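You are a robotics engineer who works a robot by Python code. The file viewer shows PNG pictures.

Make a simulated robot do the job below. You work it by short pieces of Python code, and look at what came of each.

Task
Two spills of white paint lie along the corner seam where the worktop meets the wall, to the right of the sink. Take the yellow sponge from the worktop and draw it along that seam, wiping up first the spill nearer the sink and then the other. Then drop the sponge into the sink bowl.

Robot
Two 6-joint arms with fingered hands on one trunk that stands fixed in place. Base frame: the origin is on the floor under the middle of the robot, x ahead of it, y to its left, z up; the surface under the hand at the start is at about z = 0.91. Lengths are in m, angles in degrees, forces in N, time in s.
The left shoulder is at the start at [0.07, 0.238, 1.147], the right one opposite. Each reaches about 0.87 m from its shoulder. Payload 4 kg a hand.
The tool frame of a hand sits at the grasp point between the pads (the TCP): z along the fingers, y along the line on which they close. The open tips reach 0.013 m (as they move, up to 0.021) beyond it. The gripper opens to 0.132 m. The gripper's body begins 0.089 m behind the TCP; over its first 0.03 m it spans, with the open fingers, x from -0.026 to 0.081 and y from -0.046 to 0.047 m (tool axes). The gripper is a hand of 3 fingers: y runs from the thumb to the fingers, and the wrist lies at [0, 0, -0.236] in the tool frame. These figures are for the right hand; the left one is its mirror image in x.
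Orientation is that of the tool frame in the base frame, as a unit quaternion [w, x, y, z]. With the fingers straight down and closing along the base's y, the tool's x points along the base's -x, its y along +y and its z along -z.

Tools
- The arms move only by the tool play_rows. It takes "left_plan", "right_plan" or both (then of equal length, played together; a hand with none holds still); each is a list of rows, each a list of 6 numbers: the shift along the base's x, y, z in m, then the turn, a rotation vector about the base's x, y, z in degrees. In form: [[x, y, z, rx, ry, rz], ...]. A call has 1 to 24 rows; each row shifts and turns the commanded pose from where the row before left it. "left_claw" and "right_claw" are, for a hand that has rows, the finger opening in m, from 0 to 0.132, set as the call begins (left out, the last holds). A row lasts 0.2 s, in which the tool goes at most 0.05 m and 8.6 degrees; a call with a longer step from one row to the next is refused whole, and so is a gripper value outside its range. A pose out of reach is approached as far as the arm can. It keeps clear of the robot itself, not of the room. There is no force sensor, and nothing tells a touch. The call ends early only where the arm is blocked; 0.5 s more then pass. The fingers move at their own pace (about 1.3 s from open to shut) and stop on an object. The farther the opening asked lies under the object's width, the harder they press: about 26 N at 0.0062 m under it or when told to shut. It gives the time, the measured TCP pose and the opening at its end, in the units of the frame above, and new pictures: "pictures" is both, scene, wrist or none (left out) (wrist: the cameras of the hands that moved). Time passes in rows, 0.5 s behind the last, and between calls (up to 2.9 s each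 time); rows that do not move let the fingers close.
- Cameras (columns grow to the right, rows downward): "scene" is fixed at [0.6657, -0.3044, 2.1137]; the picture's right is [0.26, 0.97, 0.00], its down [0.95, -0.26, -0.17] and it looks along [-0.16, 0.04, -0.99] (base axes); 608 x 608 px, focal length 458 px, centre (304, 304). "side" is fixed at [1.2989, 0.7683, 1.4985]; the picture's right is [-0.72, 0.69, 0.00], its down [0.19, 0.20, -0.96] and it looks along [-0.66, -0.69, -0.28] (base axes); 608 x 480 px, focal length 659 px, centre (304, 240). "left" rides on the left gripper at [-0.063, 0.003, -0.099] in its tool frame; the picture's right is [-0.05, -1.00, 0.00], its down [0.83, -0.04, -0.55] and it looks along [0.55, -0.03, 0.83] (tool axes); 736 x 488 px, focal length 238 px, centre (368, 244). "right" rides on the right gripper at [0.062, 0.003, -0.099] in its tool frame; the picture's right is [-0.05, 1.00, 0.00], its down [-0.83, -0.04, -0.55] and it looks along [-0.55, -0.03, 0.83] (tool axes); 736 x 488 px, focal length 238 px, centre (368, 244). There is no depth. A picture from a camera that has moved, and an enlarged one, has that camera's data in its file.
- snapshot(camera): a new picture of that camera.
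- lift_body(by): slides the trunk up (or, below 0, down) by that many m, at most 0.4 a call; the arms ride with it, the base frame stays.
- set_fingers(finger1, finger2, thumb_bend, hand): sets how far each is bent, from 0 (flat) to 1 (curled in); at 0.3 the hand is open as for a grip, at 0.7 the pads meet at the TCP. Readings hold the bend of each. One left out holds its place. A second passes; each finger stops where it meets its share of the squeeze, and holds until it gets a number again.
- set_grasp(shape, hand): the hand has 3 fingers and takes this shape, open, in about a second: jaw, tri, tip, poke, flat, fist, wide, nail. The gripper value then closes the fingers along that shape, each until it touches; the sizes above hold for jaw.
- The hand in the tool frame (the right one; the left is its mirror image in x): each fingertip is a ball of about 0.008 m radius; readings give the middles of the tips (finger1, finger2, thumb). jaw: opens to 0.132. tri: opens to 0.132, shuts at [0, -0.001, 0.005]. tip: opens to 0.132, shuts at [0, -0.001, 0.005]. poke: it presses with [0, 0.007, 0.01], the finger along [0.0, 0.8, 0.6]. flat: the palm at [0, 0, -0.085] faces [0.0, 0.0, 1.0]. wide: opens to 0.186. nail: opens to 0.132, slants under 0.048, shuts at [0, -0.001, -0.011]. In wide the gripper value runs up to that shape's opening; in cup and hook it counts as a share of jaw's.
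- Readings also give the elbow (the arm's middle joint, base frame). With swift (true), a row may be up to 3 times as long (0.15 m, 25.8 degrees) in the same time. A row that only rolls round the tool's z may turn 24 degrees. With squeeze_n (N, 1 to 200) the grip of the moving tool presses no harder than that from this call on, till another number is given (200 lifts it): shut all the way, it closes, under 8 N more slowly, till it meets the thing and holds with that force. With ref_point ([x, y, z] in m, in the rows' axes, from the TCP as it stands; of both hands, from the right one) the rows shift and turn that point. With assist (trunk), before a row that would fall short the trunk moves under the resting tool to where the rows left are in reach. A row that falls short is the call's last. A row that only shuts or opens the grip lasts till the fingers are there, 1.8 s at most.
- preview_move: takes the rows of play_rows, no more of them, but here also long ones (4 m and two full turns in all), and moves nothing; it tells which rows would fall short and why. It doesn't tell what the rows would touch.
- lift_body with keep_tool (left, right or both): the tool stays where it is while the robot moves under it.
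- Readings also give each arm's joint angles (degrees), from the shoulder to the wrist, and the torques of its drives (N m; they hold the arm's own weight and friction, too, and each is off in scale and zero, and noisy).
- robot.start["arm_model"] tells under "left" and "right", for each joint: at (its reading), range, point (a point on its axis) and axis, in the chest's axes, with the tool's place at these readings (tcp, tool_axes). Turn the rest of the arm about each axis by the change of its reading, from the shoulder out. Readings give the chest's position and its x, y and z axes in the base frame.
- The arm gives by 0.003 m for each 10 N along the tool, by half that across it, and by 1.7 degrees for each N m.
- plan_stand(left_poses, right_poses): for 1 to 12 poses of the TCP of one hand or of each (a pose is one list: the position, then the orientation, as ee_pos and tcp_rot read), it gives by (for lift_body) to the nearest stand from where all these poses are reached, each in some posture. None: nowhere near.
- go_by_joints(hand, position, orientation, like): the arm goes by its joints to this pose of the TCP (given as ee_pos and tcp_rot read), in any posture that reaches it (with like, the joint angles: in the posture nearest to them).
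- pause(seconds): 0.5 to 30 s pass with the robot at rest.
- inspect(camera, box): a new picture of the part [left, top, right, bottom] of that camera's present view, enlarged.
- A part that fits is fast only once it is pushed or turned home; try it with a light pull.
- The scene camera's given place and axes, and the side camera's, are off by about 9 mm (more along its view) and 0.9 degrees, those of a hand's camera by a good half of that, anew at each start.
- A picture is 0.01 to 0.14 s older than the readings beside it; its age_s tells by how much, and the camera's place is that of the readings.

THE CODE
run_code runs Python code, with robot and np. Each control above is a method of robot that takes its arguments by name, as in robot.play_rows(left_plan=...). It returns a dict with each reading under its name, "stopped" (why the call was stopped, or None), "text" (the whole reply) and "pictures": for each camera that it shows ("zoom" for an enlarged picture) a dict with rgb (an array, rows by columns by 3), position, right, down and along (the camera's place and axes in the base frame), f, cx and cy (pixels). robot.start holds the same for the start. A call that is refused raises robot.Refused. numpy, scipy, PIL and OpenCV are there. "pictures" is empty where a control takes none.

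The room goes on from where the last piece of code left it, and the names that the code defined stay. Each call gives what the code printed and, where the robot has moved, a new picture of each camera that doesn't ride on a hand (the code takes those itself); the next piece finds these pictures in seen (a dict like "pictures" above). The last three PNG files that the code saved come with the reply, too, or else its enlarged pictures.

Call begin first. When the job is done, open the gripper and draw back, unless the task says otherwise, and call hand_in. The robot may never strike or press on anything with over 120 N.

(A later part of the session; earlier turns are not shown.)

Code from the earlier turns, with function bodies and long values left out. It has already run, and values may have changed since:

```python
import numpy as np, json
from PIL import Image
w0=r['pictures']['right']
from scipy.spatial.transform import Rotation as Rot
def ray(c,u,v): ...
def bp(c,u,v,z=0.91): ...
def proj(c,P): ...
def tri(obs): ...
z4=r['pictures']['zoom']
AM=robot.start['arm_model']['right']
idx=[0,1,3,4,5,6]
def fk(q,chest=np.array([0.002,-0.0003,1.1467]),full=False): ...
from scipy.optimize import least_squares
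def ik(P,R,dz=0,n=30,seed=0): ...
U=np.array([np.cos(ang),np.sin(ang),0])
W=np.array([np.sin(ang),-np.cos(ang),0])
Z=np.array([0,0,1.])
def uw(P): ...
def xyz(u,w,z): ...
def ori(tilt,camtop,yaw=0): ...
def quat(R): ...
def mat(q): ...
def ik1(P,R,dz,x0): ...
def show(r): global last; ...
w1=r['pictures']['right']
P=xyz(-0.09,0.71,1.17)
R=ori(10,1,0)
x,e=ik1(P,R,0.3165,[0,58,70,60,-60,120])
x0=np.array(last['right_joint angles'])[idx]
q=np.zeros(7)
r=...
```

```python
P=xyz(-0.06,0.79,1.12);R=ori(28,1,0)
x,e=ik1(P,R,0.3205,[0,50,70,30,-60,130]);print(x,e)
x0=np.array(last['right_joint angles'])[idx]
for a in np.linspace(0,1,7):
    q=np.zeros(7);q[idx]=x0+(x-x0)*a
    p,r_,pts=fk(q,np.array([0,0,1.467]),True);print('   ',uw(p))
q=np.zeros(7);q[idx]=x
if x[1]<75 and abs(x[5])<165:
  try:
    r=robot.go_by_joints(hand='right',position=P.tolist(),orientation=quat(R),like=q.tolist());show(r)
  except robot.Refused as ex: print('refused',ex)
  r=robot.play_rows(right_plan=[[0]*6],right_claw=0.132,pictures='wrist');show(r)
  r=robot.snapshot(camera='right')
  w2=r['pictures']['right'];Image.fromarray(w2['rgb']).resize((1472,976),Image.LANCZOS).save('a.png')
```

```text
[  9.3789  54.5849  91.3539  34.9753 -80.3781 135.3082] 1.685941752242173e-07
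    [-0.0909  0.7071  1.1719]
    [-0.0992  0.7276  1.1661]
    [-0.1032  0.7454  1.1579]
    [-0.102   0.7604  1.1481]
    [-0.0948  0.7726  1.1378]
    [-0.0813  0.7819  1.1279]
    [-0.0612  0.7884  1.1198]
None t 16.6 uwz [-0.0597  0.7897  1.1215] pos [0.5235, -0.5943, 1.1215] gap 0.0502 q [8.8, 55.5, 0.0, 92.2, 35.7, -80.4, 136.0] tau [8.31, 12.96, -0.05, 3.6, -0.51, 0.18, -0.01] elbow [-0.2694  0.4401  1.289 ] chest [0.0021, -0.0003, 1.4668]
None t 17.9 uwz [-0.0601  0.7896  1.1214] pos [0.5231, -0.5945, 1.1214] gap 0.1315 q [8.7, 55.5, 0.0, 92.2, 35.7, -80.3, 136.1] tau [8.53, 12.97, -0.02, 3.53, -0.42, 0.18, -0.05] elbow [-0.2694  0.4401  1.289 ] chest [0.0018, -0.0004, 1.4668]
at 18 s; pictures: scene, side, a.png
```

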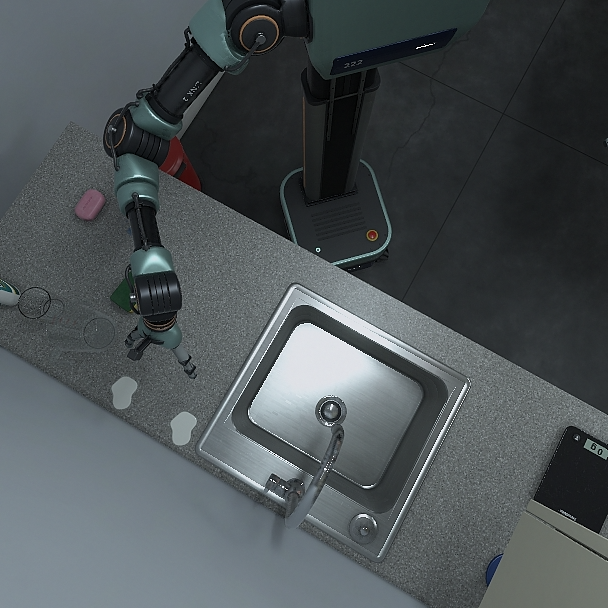

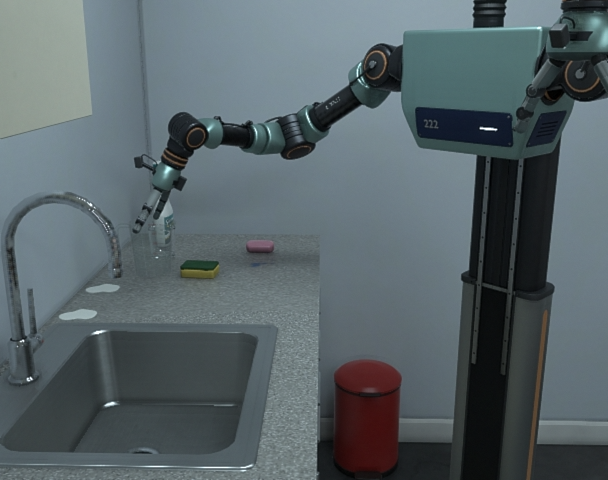

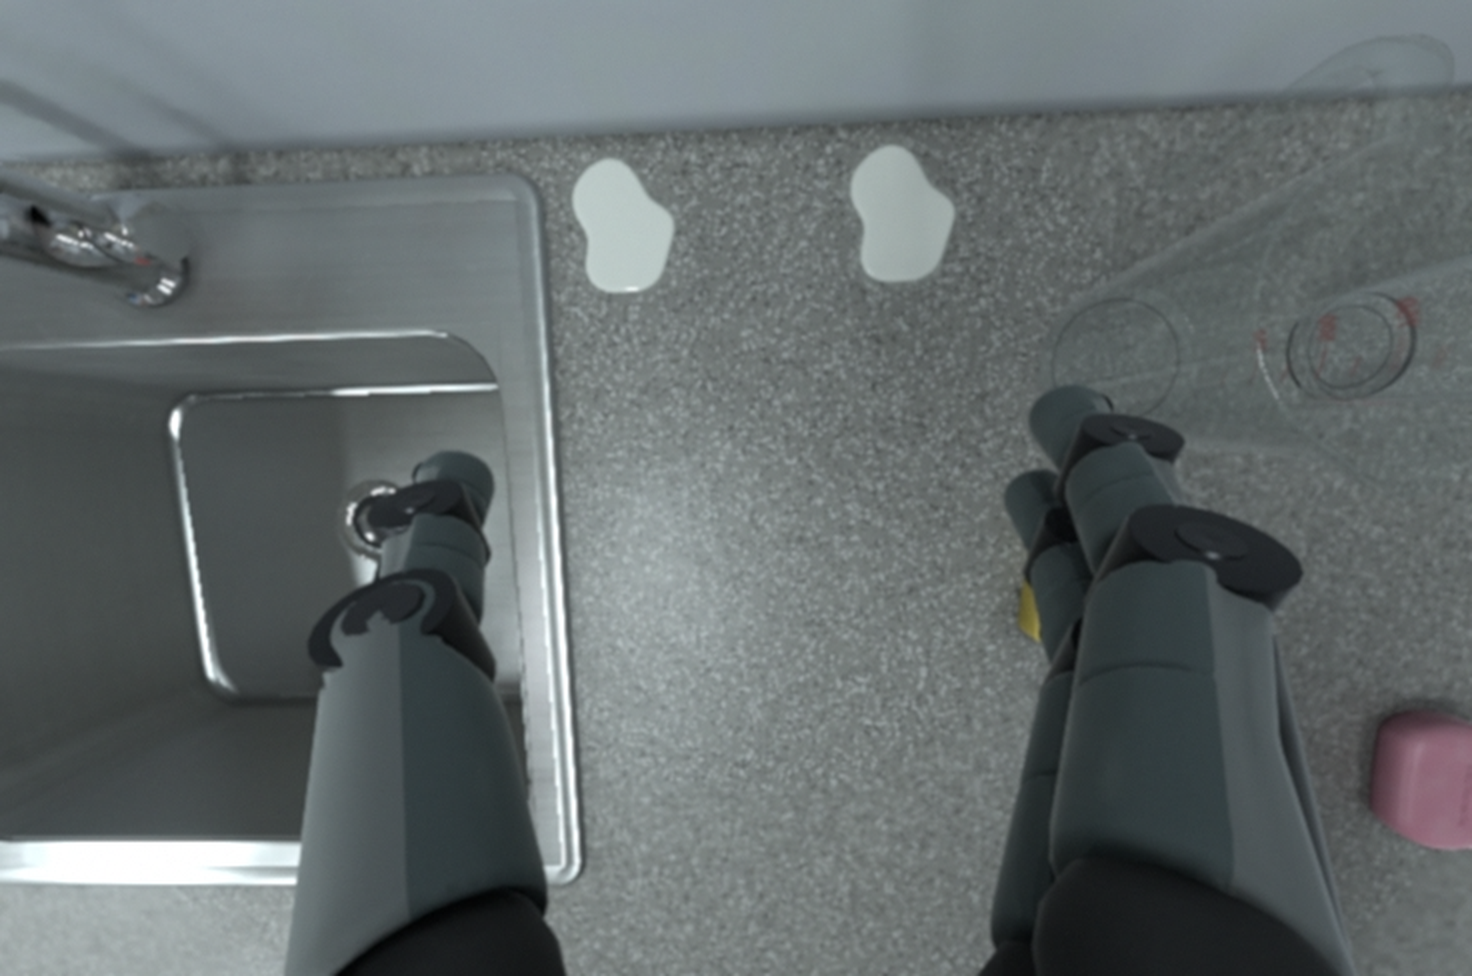

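```python
import cv2
def cur():
    return np.array(last['right_ee_pos']),mat(last['right_tcp_rot'])
CMD=[xyz(-0.06,0.79,1.12),ori(28,1,0)]
def rows_to(P,R,step=0.02,astep=4,frm=None):
    P0,R0=frm if frm is not None else CMD
    d=P-P0; rv=np.degrees(Rot.from_matrix(R@R0.T).as_rotvec())
    n=int(max(1,np.ceil(np.linalg.norm(d)/step),np.ceil(np.linalg.norm(rv)/astep)))
    return [(d/n).tolist()+(rv/n).tolist()]*n
def move(P,R,step=0.02,astep=4,claw=None,check=True,hold=0,**kw):
    rows=rows_to(P,R,step,astep)+[[0]*6]*hold
    assert len(rows)<=24,len(rows)
    if check:
        t=robot.preview_move(right_plan=rows)['text']
        if 'fall short' in t and 'no row' not in t:
            print('PREVIEW',t); raise RuntimeError('short')
    if claw is not None: kw['right_claw']=claw
    r=robot.play_rows(right_plan=rows,**kw);show(r)
    CMD[0]=P.copy();CMD[1]=R.copy()
    p,rr=cur();print('   err uwz',uw(p-P),'deg',np.degrees(Rot.from_matrix(rr@R.T).as_rotvec()).round(1))
    if r['stopped']: CMD[0]=p;CMD[1]=rr; raise RuntimeError(r['text'])
    return r
def hand(fn=None,scale=2):
    c=robot.snapshot(camera='right')['pictures']['right'];c['tcp']=cur()
    if fn: Image.fromarray(c['rgb']).resize((736*scale,488*scale),Image.LANCZOS).save(fn)
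    return c
print(robot.preview_move(right_plan=[[0,0,-0.01,0,0,0]])['text'])
views=[hand()]
move(xyz(0.02,0.80,1.03),ori(30,1,0));views.append(hand('a.png'))
move(xyz(-0.09,0.80,1.0),ori(30,1,0));views.append(hand('b.png'))
move(xyz(-0.13,0.72,1.03),ori(10,1,0));views.append(hand('c.png'))
```

```text
every row is in reach
right fingertips at the last pose, as now bent (base frame): [[0.481, -0.657, 1.111], [0.466, -0.642, 1.1], [0.578, -0.542, 1.106]]
None t 20.4 uwz [0.0216 0.8019 1.0304] pos [0.589, -0.5446, 1.0304] gap 0.1315 q [19.6, 31.8, 0.0, 76.3, 11.6, -74.0, 128.4] tau [11.38, 8.98, 0.12, 5.03, -0.32, 0.21, -0.13] elbow [-0.157   0.4173  1.2208] chest [0.0023, 0.0002, 1.4668]
   err uwz [0.0016 0.0019 0.0004] deg [-0.1  0.4 -0.2]
None t 22.8 uwz [-0.0899  0.7999  0.9976] pos [0.5097, -0.623, 0.9976] gap 0.1315 q [4.7, 46.2, 0.0, 77.3, 26.8, -62.2, 130.6] tau [8.62, 11.78, -0.06, 4.14, -0.45, 0.14, -0.09] elbow [-0.2542  0.412   1.2495] chest [0.0016, -0.0005, 1.4668]
   err uwz [ 0.0001 -0.0001 -0.0024] deg [-0.1  0.4 -0.1]
None t 24.2 uwz [-0.1301  0.719   1.0306] pos [0.4237, -0.5953, 1.0306] gap 0.1315 q [-6.3, 63.1, 0.0, 86.9, 56.3, -74.8, 133.0] tau [6.82, 13.86, -0.09, 2.29, -0.29, -0.05, -0.07] elbow [-0.3165  0.4262  1.3165] chest [0.0026, -0.0017, 1.4656]
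   err uwz [-0.0001 -0.001   0.0006] deg [-0.3 -0.1 -0.1]
at 24 s; pictures: scene, side, a.png, b.png, c.png
```

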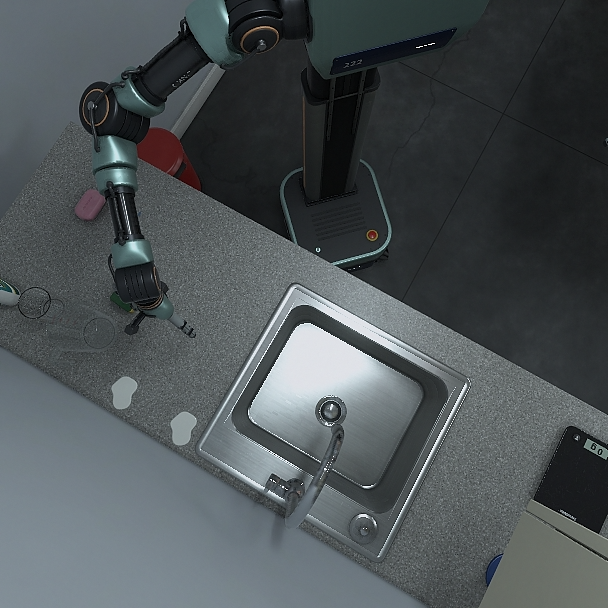

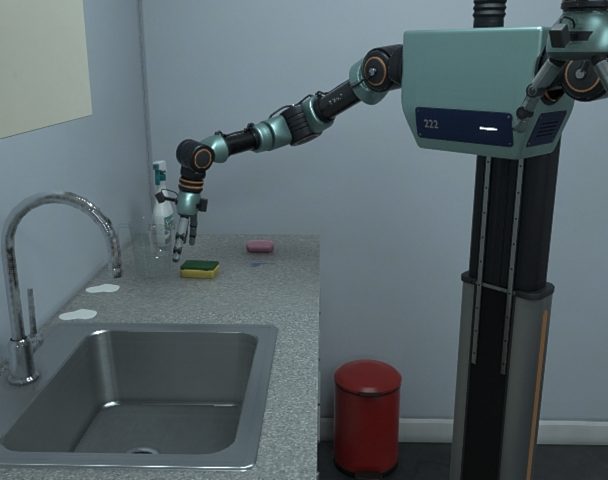

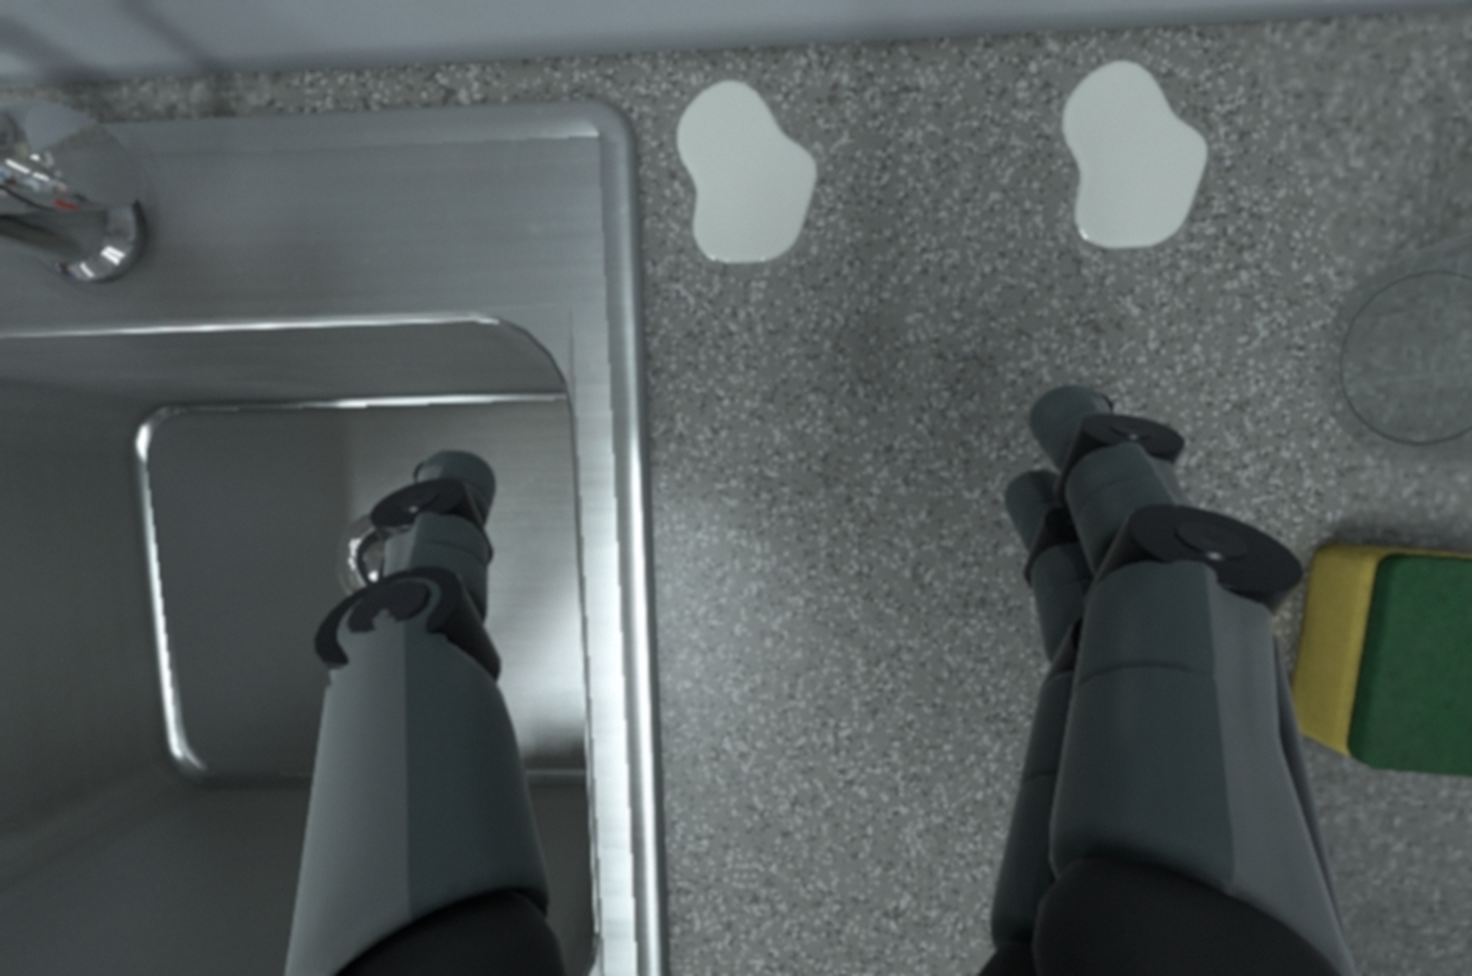

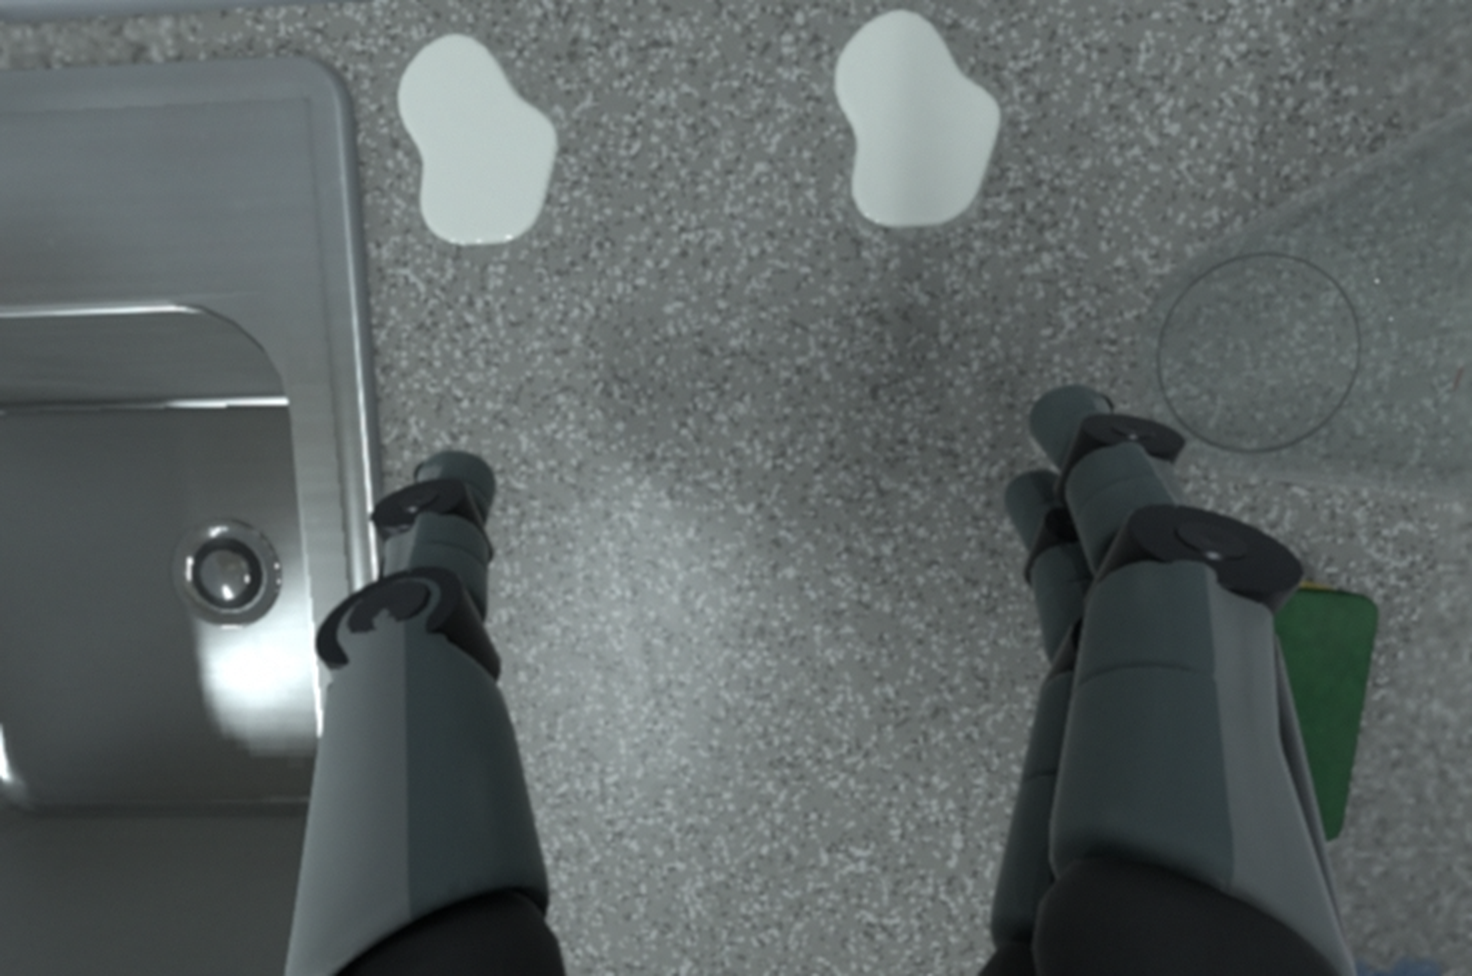

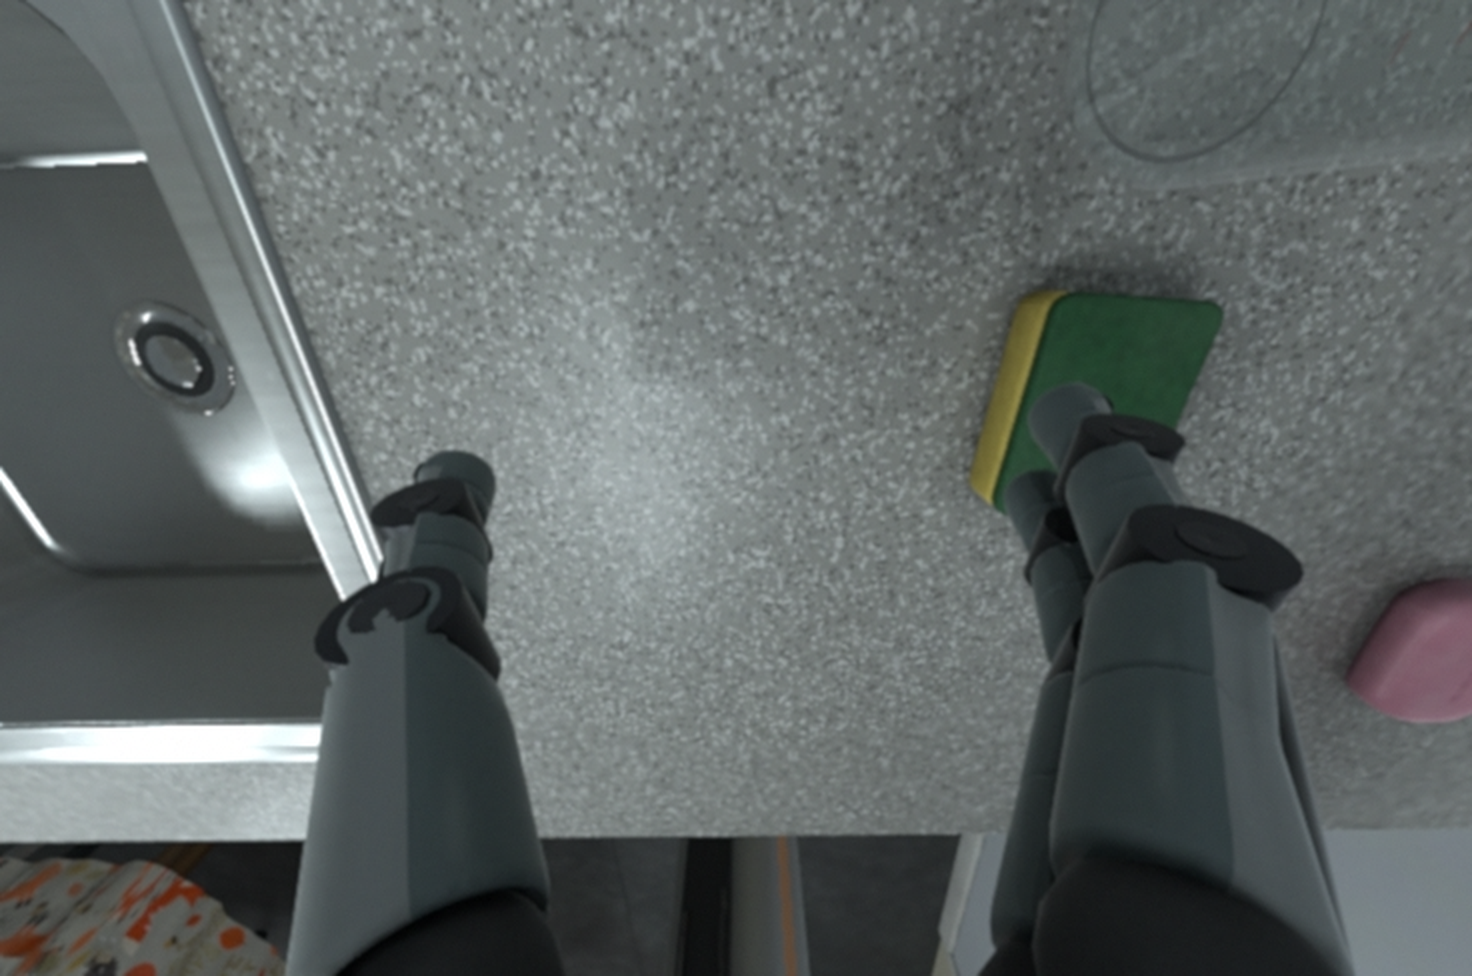

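```python
def corr(c,p):
    Rc=np.c_[c['right'],c['down'],c['along']]
    R2=Rc@Rot.from_rotvec(p[3:6]).as_matrix()
    o=dict(c);o['position']=c['position']+Rc@p[:3];o['right'],o['down'],o['along']=R2.T
    return o
def rect(c,z,u0=0.15,u1=-0.42,w0_=1.03,w1_=0.55,res=0.001):
    us=np.arange(u0,u1,-res);ws=np.arange(w0_,w1_,-res)
    uu,ww=np.meshgrid(us,ws)
    P=uu[...,None]*U+ww[...,None]*W+z*Z-c['position']
    a=P@c['along']
    mx=(c['cx']+c['f']*(P@c['right'])/a-0.5).astype(np.float32);my=(c['cy']+c['f']*(P@c['down'])/a-0.5).astype(np.float32)
    mx[a<0]=-10
    return cv2.remap(c['rgb'],mx,my,cv2.INTER_CUBIC),us,ws
allv=views+[w0]
def hp(im):
    g=cv2.cvtColor(im,cv2.COLOR_RGB2GRAY).astype(np.float32)
    return cv2.GaussianBlur(g,(0,0),0.9)-cv2.GaussianBlur(g,(0,0),4)
def matches(allv,p,h,S=16):
    cs=[corr(c,p) for c in allv];rs=[rect(c,h) for c in cs];gs=[hp(r_[0]) for r_ in rs];us,ws=rs[0][1:]
    M=[];k=16
    for i in range(len(cs)):
      for j in range(i+1,len(cs)):
        n=0
        for y in range(k+S+35,len(ws)-k-S,24):
          for x in range(k+S+60,len(us)-k-S,24):
            T=gs[i][y-k:y+k+1,x-k:x+k+1];I=gs[j][y-k-S:y+k+S+1,x-k-S:x+k+S+1]
            pa=rs[i][0][y-k:y+k+1,x-k:x+k+1]
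            if T.std()<2 or pa.min()<45 or pa.mean((0,1)).std()>6 or pa.mean(2).std()>25: continue
            if us[x]<-0.22 and ws[y]>0.64: continue
            m=cv2.matchTemplate(I,T,cv2.TM_CCOEFF_NORMED);_,mv,_,(a,b)=cv2.minMaxLoc(m)
            if mv<0.6 or not(0<a<2*S and 0<b<2*S): continue
            dx=a-S+0.5*(m[b,a-1]-m[b,a+1])/(m[b,a-1]-2*mv+m[b,a+1]);dy=b-S+0.5*(m[b-1,a]-m[b+1,a])/(m[b-1,a]-2*mv+m[b+1,a])
            M.append((i,j,proj(cs[i],xyz(us[x],ws[y],h)),proj(cs[j],xyz(us[x]-dx*0.001,ws[y]-dy*0.001,h))));n+=1
        print((i,j,n),end=' ')
    return M
def solve(allv,M,x0):
    def f(x):
        cs=[corr(c,x[:6]) for c in allv]
        return np.r_[np.concatenate([(bp(cs[i],*a,x[6])-bp(cs[j],*b,x[6]))[:2] for i,j,a,b in M])/0.001*0.3,x[:3]/0.004,x[3:6]/0.007]
    s=least_squares(f,x0,loss='soft_l1',x_scale=0.005);print('\n',s.x,'rms mm',np.sqrt(np.median((s.fun[:-6]/0.3)**2)))
    return s.x
X=np.r_[np.zeros(6),0.91]
for it in range(2):
    M=matches(allv,X[:6],X[6]);X=solve(allv,M,X)
def grid(c,z,fn,u0=0.15,u1=-0.42,w0_=1.03,w1_=0.55,res=0.0005,g=0.05):
    im,us,ws=rect(c,z,u0,u1,w0_,w1_,res);im=im.copy()
    for u in np.arange(np.ceil(u1/g)*g,u0,g):
        x=int(round((u0-u)/res));cv2.line(im,(x,0),(x,im.shape[0]),(255,255,0),1);cv2.putText(im,'%.2f'%u,(x+2,12),0,0.4,(255,0,0),1)
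    for w in np.arange(np.ceil(w1_/g)*g,w0_,g):
        y=int(round((w0_-w)/res));cv2.line(im,(0,y),(im.shape[1],y),(255,255,0),1);cv2.putText(im,'%.2f'%w,(2,y-2),0,0.4,(255,0,0),1)
    Image.fromarray(im).save(fn)
grid(corr(views[0],X),X[6],'a.png');grid(corr(views[1],X),X[6],'b.png');grid(corr(views[3],X),X[6],'c.png')
```

```text
(0, 1, 123) (0, 2, 143) (0, 3, 105) (0, 4, 163) (1, 2, 97) (1, 3, 53) (1, 4, 110) (2, 3, 84) (2, 4, 129) (3, 4, 107) 
 [-0.0023 -0.0018 -0.0006 -0.0032 -0.0074 -0.012   0.9127] rms mm 0.5974637368648995
(0, 1, 134) (0, 2, 148) (0, 3, 114) (0, 4, 175) (1, 2, 104) (1, 3, 64) (1, 4, 123) (2, 3, 84) (2, 4, 130) (3, 4, 113) 
 [-0.0025 -0.0019 -0.0005 -0.0035 -0.0071 -0.0117  0.9126] rms mm 0.6086812904131288
at 24 s; pictures: a.png, b.png, c.png
```

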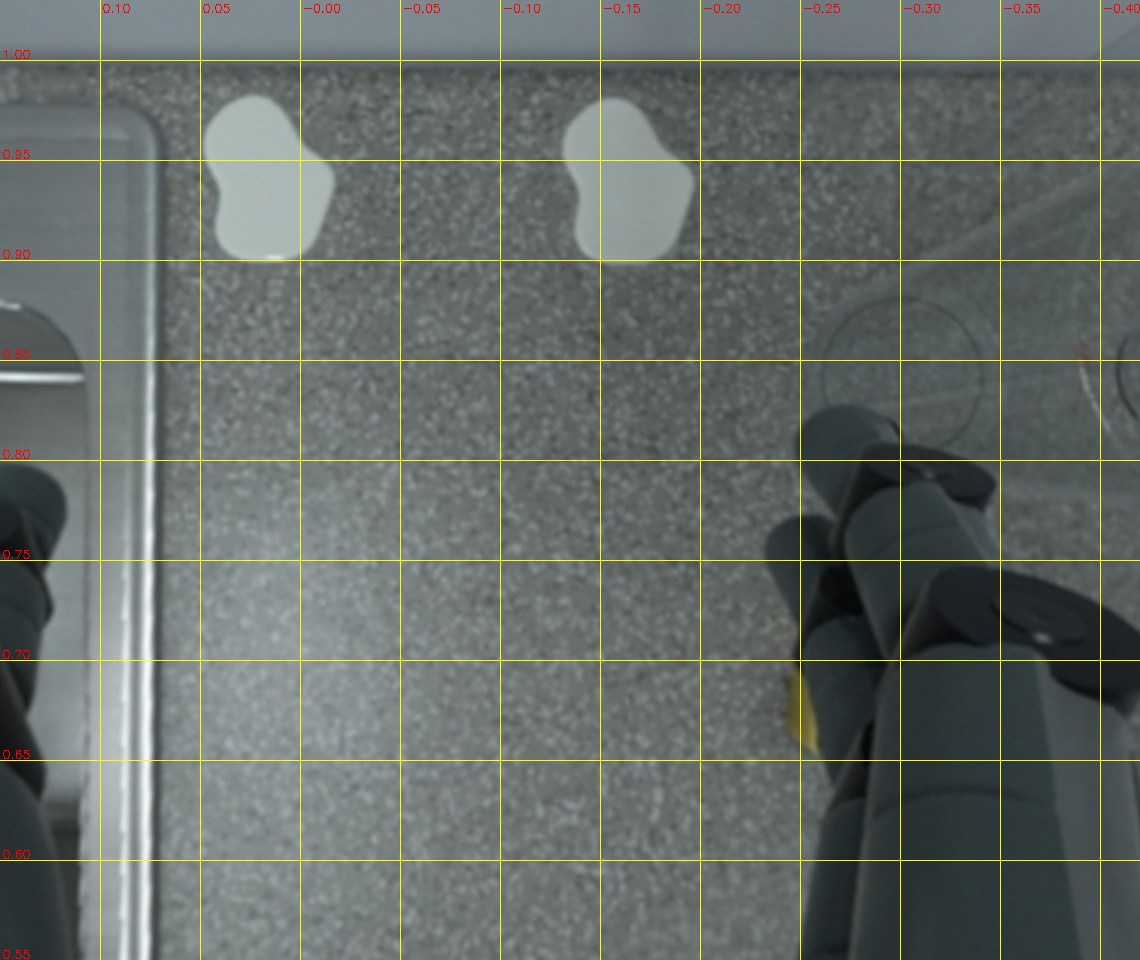

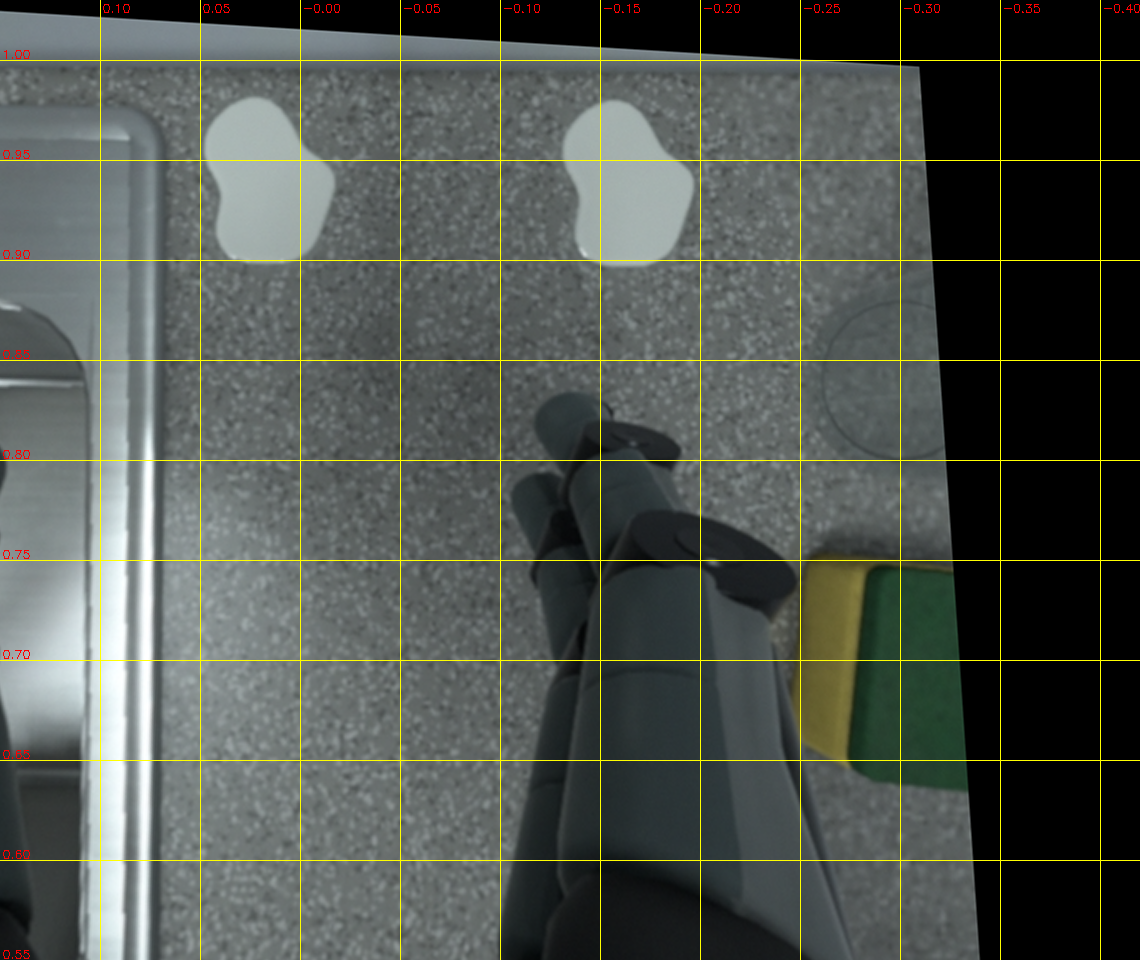

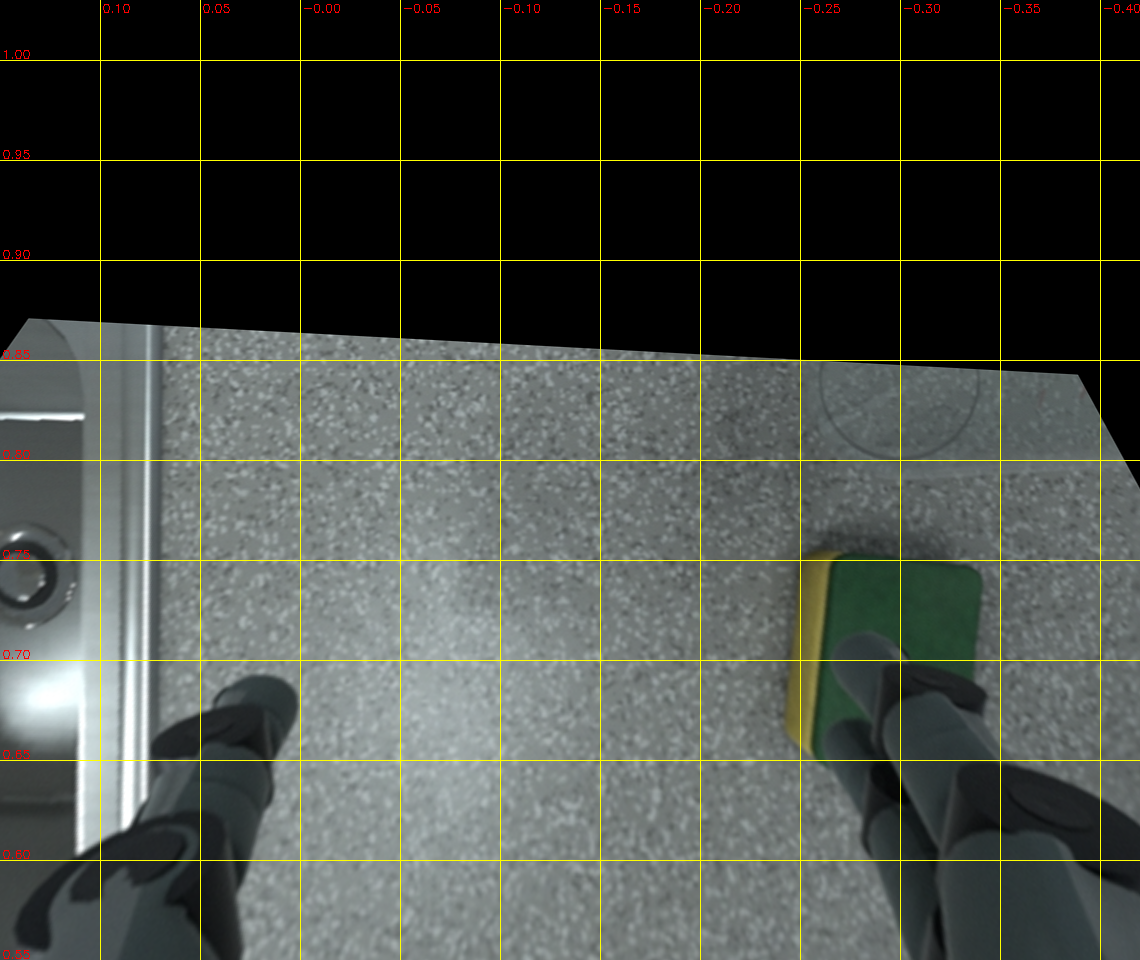

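```python
H=X[6]
ims=[]
for c in [views[1],views[2],views[3],w0]:
    grid(corr(c,X),H+0.03,'t.png',u0=-0.22,u1=-0.34,w0_=0.78,w1_=0.64,res=0.0003,g=0.02);ims.append(np.array(Image.open('t.png')))
import os;os.remove('t.png')
Image.fromarray(np.hstack(ims)).save('a.png')
ims=[]
for c in [views[0],w0,w1]:
    grid(corr(c,X),H+0.155,'t.png',u0=-0.18,u1=-0.42,w0_=1.0,w1_=0.72,res=0.0005,g=0.04);ims.append(np.array(Image.open('t.png')))
os.remove('t.png')
im=np.hstack(ims).astype(float);Image.fromarray(np.clip((im-50)*2,0,255).astype(np.uint8)).save('b.png')
for p in [(82,118),(165,97),(287,115),(110,345),(270,335),(20,140)]:
    o,d=ray(z4,*p);t=(-0.30-o@U)/(d@U);print(p,uw(o+t*d))
```

```text
(82, 118) [-0.3     0.8931  1.0361]
(165, 97) [-0.3     0.8393  1.05  ]
(287, 115) [-0.3     0.7624  1.0384]
(110, 345) [-0.3     0.8863  0.8835]
(270, 335) [-0.3     0.7816  0.8907]
(20, 140) [-0.3     0.9338  1.0216]
at 24 s; pictures: a.png, b.png
```

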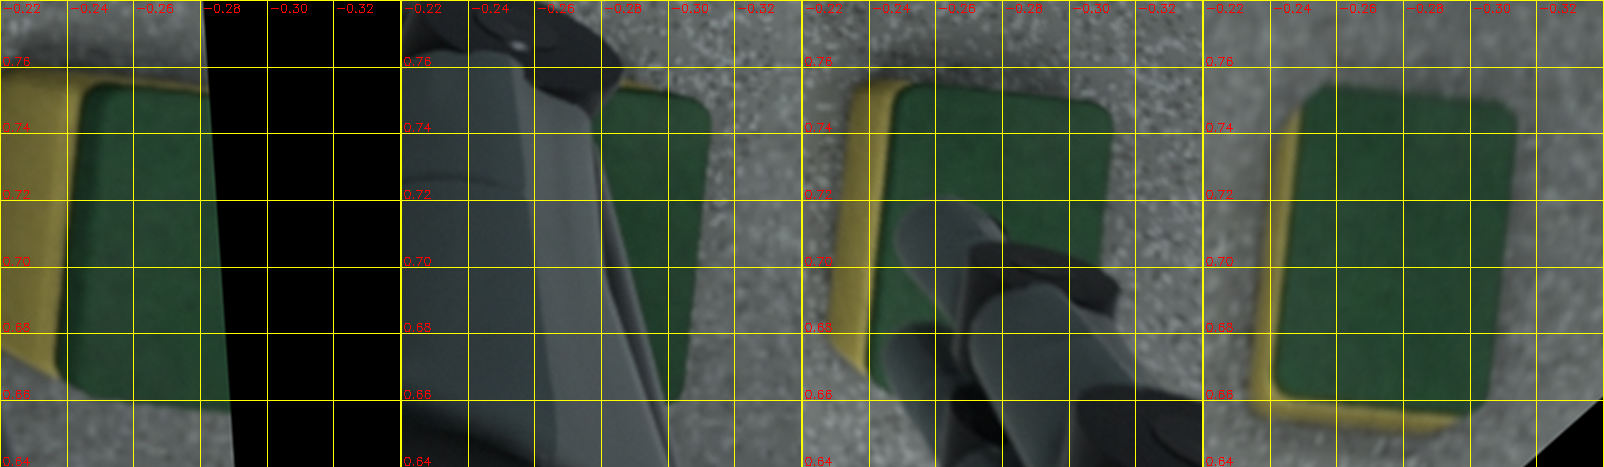

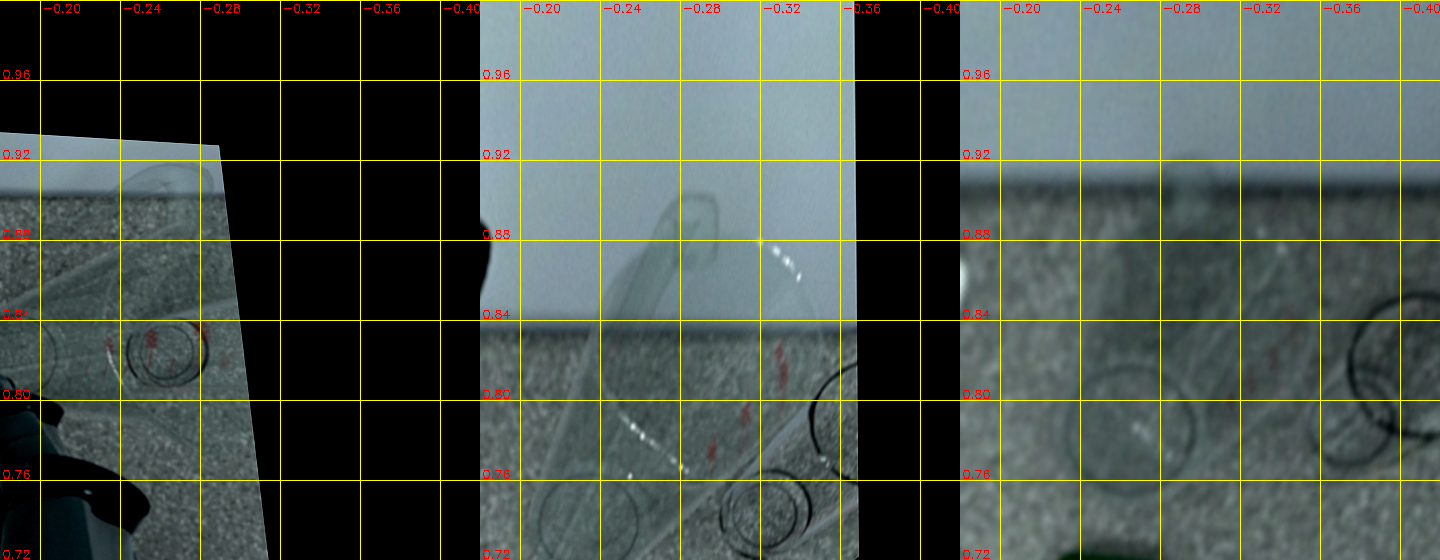

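```python
for tilt in (15,20,25,30):
  for z in (0.932,0.95,0.97):
    for dz in (0.34,):
        P=xyz(-0.2755,0.70,z);R=ori(tilt,1,-6)
        x,e=ik1(P,R,dz,[-20,58,70,60,-40,130]);print(tilt,z,dz,x.round(0),round(e,4),'cam corner',uw(P+R@np.array([0.085,0,-0.089])))
r=robot.inspect(camera='side',box=[150,130,240,280]); Image.fromarray(r['pictures']['zoom']['rgb']).save('a.png');z5=r['pictures']['zoom']
P,R=cur()
im=z5['rgb'].copy()
for p in [(0,0,0),(0.062,0.003,-0.099),(0.081,0,-0.089),(0.081,0,-0.119),(-0.026,0,-0.089),(-0.06,0,-0.12),(0,0,-0.236)]+last['right_fingertips']:
    a=proj(z5,P+R@np.array(p));cv2.circle(im,(int(a[0]),int(a[1])),3,(255,0,0),-1)
Image.fromarray(im).resize((1216,960)).save('a.png')
```

```text
15 0.932 0.34 [-24.  62.  70.  61. -45. 126.] 0.0 cam corner [-0.2817  0.7587  1.04  ]
15 0.95 0.34 [-29.  67.  74.  65. -44. 130.] 0.0 cam corner [-0.2817  0.7587  1.058 ]
15 0.97 0.34 [-36.  74.  78.  70. -40. 134.] 0.0 cam corner [-0.2817  0.7587  1.078 ]
20 0.932 0.34 [-29.  63.  74.  55. -39. 135.] 0.0 cam corner [-0.2807  0.7492  1.0447]
20 0.95 0.34 [-34.  68.  78.  57. -37. 140.] 0.0 cam corner [-0.2807  0.7492  1.0627]
20 0.97 0.34 [-43.  77.  82.  61. -32. 147.] 0.0 cam corner [-0.2807  0.7492  1.0827]
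25 0.932 0.34 [-33.  63.  77.  45. -34. 145.] 0.0 cam corner [-0.2796  0.7392  1.0486]
25 0.95 0.34 [-38.  68.  81.  46. -33. 152.] 0.0 cam corner [-0.2796  0.7392  1.0666]
25 0.97 0.34 [-47.  78.  85.  47. -28. 164.] 0.0 cam corner [-0.2796  0.7392  1.0866]
30 0.932 0.34 [-35.  62.  80.  32. -32. 157.] 0.0 cam corner [-0.2785  0.729   1.0516]
30 0.95 0.34 [-40.  68.  83.  32. -31. 165.] 0.0 cam corner [-0.2785  0.729   1.0696]
30 0.97 0.34 [-49.  77.  87.  30. -28. 179.] 0.0 cam corner [-0.2785  0.729   1.0896]
at 24 s; pictures: a.png
```

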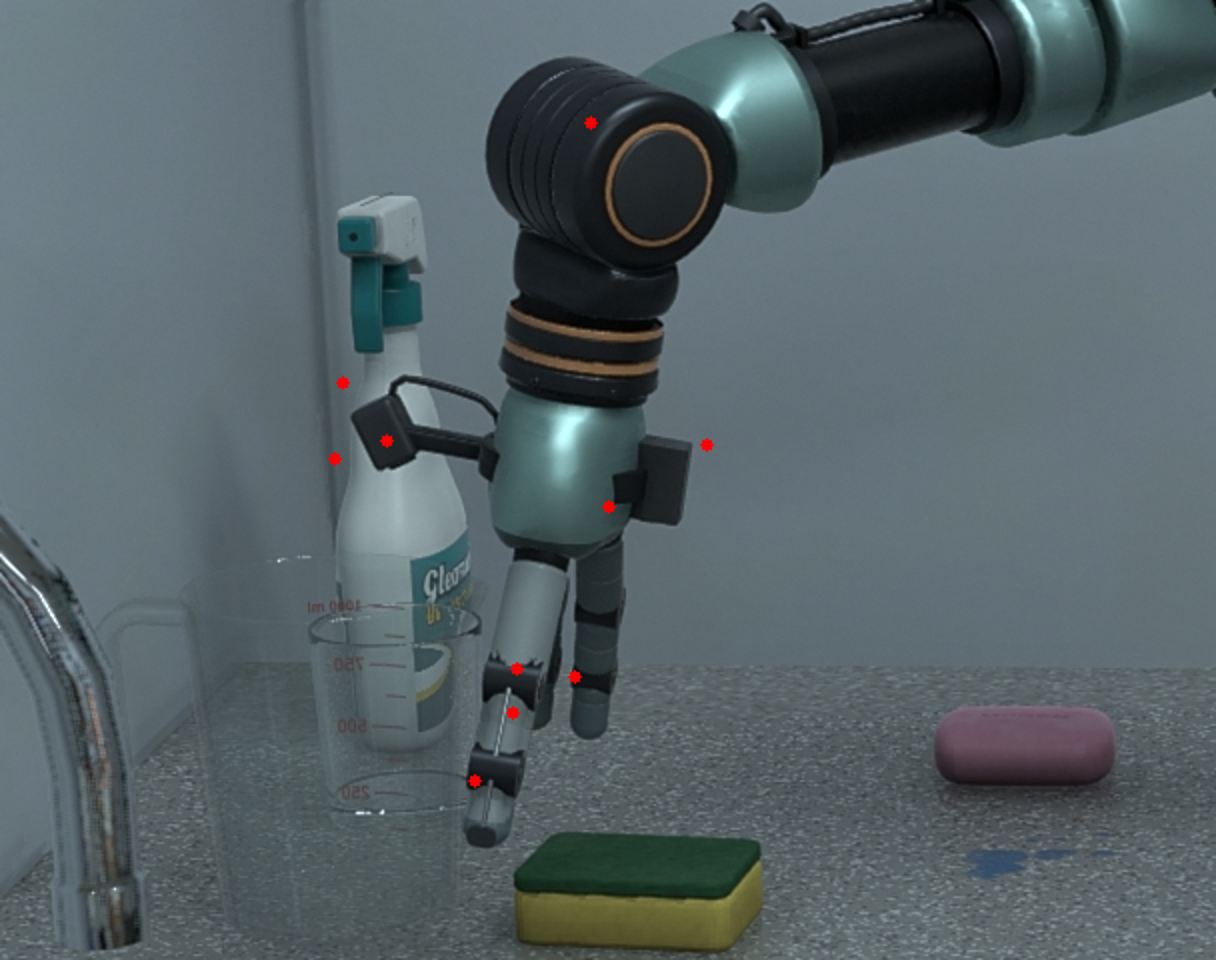

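```python
r=robot.lift_body(by=0.02);show(r);print(r['trunk travel left (down, up)'])
CMD[0],CMD[1]=cur()
Rg=ori(22,1,-6)
move(xyz(-0.15,0.698,0.985),Rg,claw=0.10)
move(xyz(-0.20,0.698,0.975),Rg,step=0.012)
views.append(hand('a.png'))
r=robot.inspect(camera='side',box=[130,150,250,290]); Image.fromarray(r['pictures']['zoom']['rgb']).save('b.png')
r=robot.inspect(camera='scene',box=[30,220,180,370]); Image.fromarray(r['pictures']['zoom']['rgb']).save('c.png')
```

```text
None t 25.2 uwz [-0.129   0.7216  1.049 ] pos [0.4264, -0.5963, 1.049] gap 0.1315 q [-5.9, 62.8, 0.0, 86.7, 56.1, -75.1, 132.8] tau [6.78, 14.84, -0.16, 2.61, -0.18, -0.02, -0.02] elbow [-0.3153  0.4291  1.3378] chest [0.0011, 0.0006, 1.4859]
[-0.933, 0.007]
None t 26.5 uwz [-0.1511  0.6947  0.985 ] pos [0.3917, -0.5933, 0.985] gap 0.0993 q [-20.7, 59.7, 0.0, 92.9, 38.9, -58.8, 151.6] tau [4.95, 12.23, -0.25, 2.23, -0.38, -0.02, -0.08] elbow [-0.3388  0.3904  1.3249] chest [0.0018, -0.0006, 1.4855]
   err uwz [-0.0011 -0.0033  0.    ] deg [0.5 0.2 0.1]
None t 28.1 uwz [-0.2002  0.698   0.9765] pos [0.3597, -0.6308, 0.9765] gap 0.0972 q [-30.0, 67.5, 0.0, 89.7, 45.5, -47.7, 153.2] tau [3.34, 13.02, -0.11, 1.75, -0.31, 0.13, -0.01] elbow [-0.3538  0.3992  1.3668] chest [0.0018, -0.0008, 1.4855]
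   err uwz [-0.0002 -0.      0.0015] deg [0.5 0.2 0.1]
at 28 s; pictures: scene, side, a.png, b.png, c.png
```

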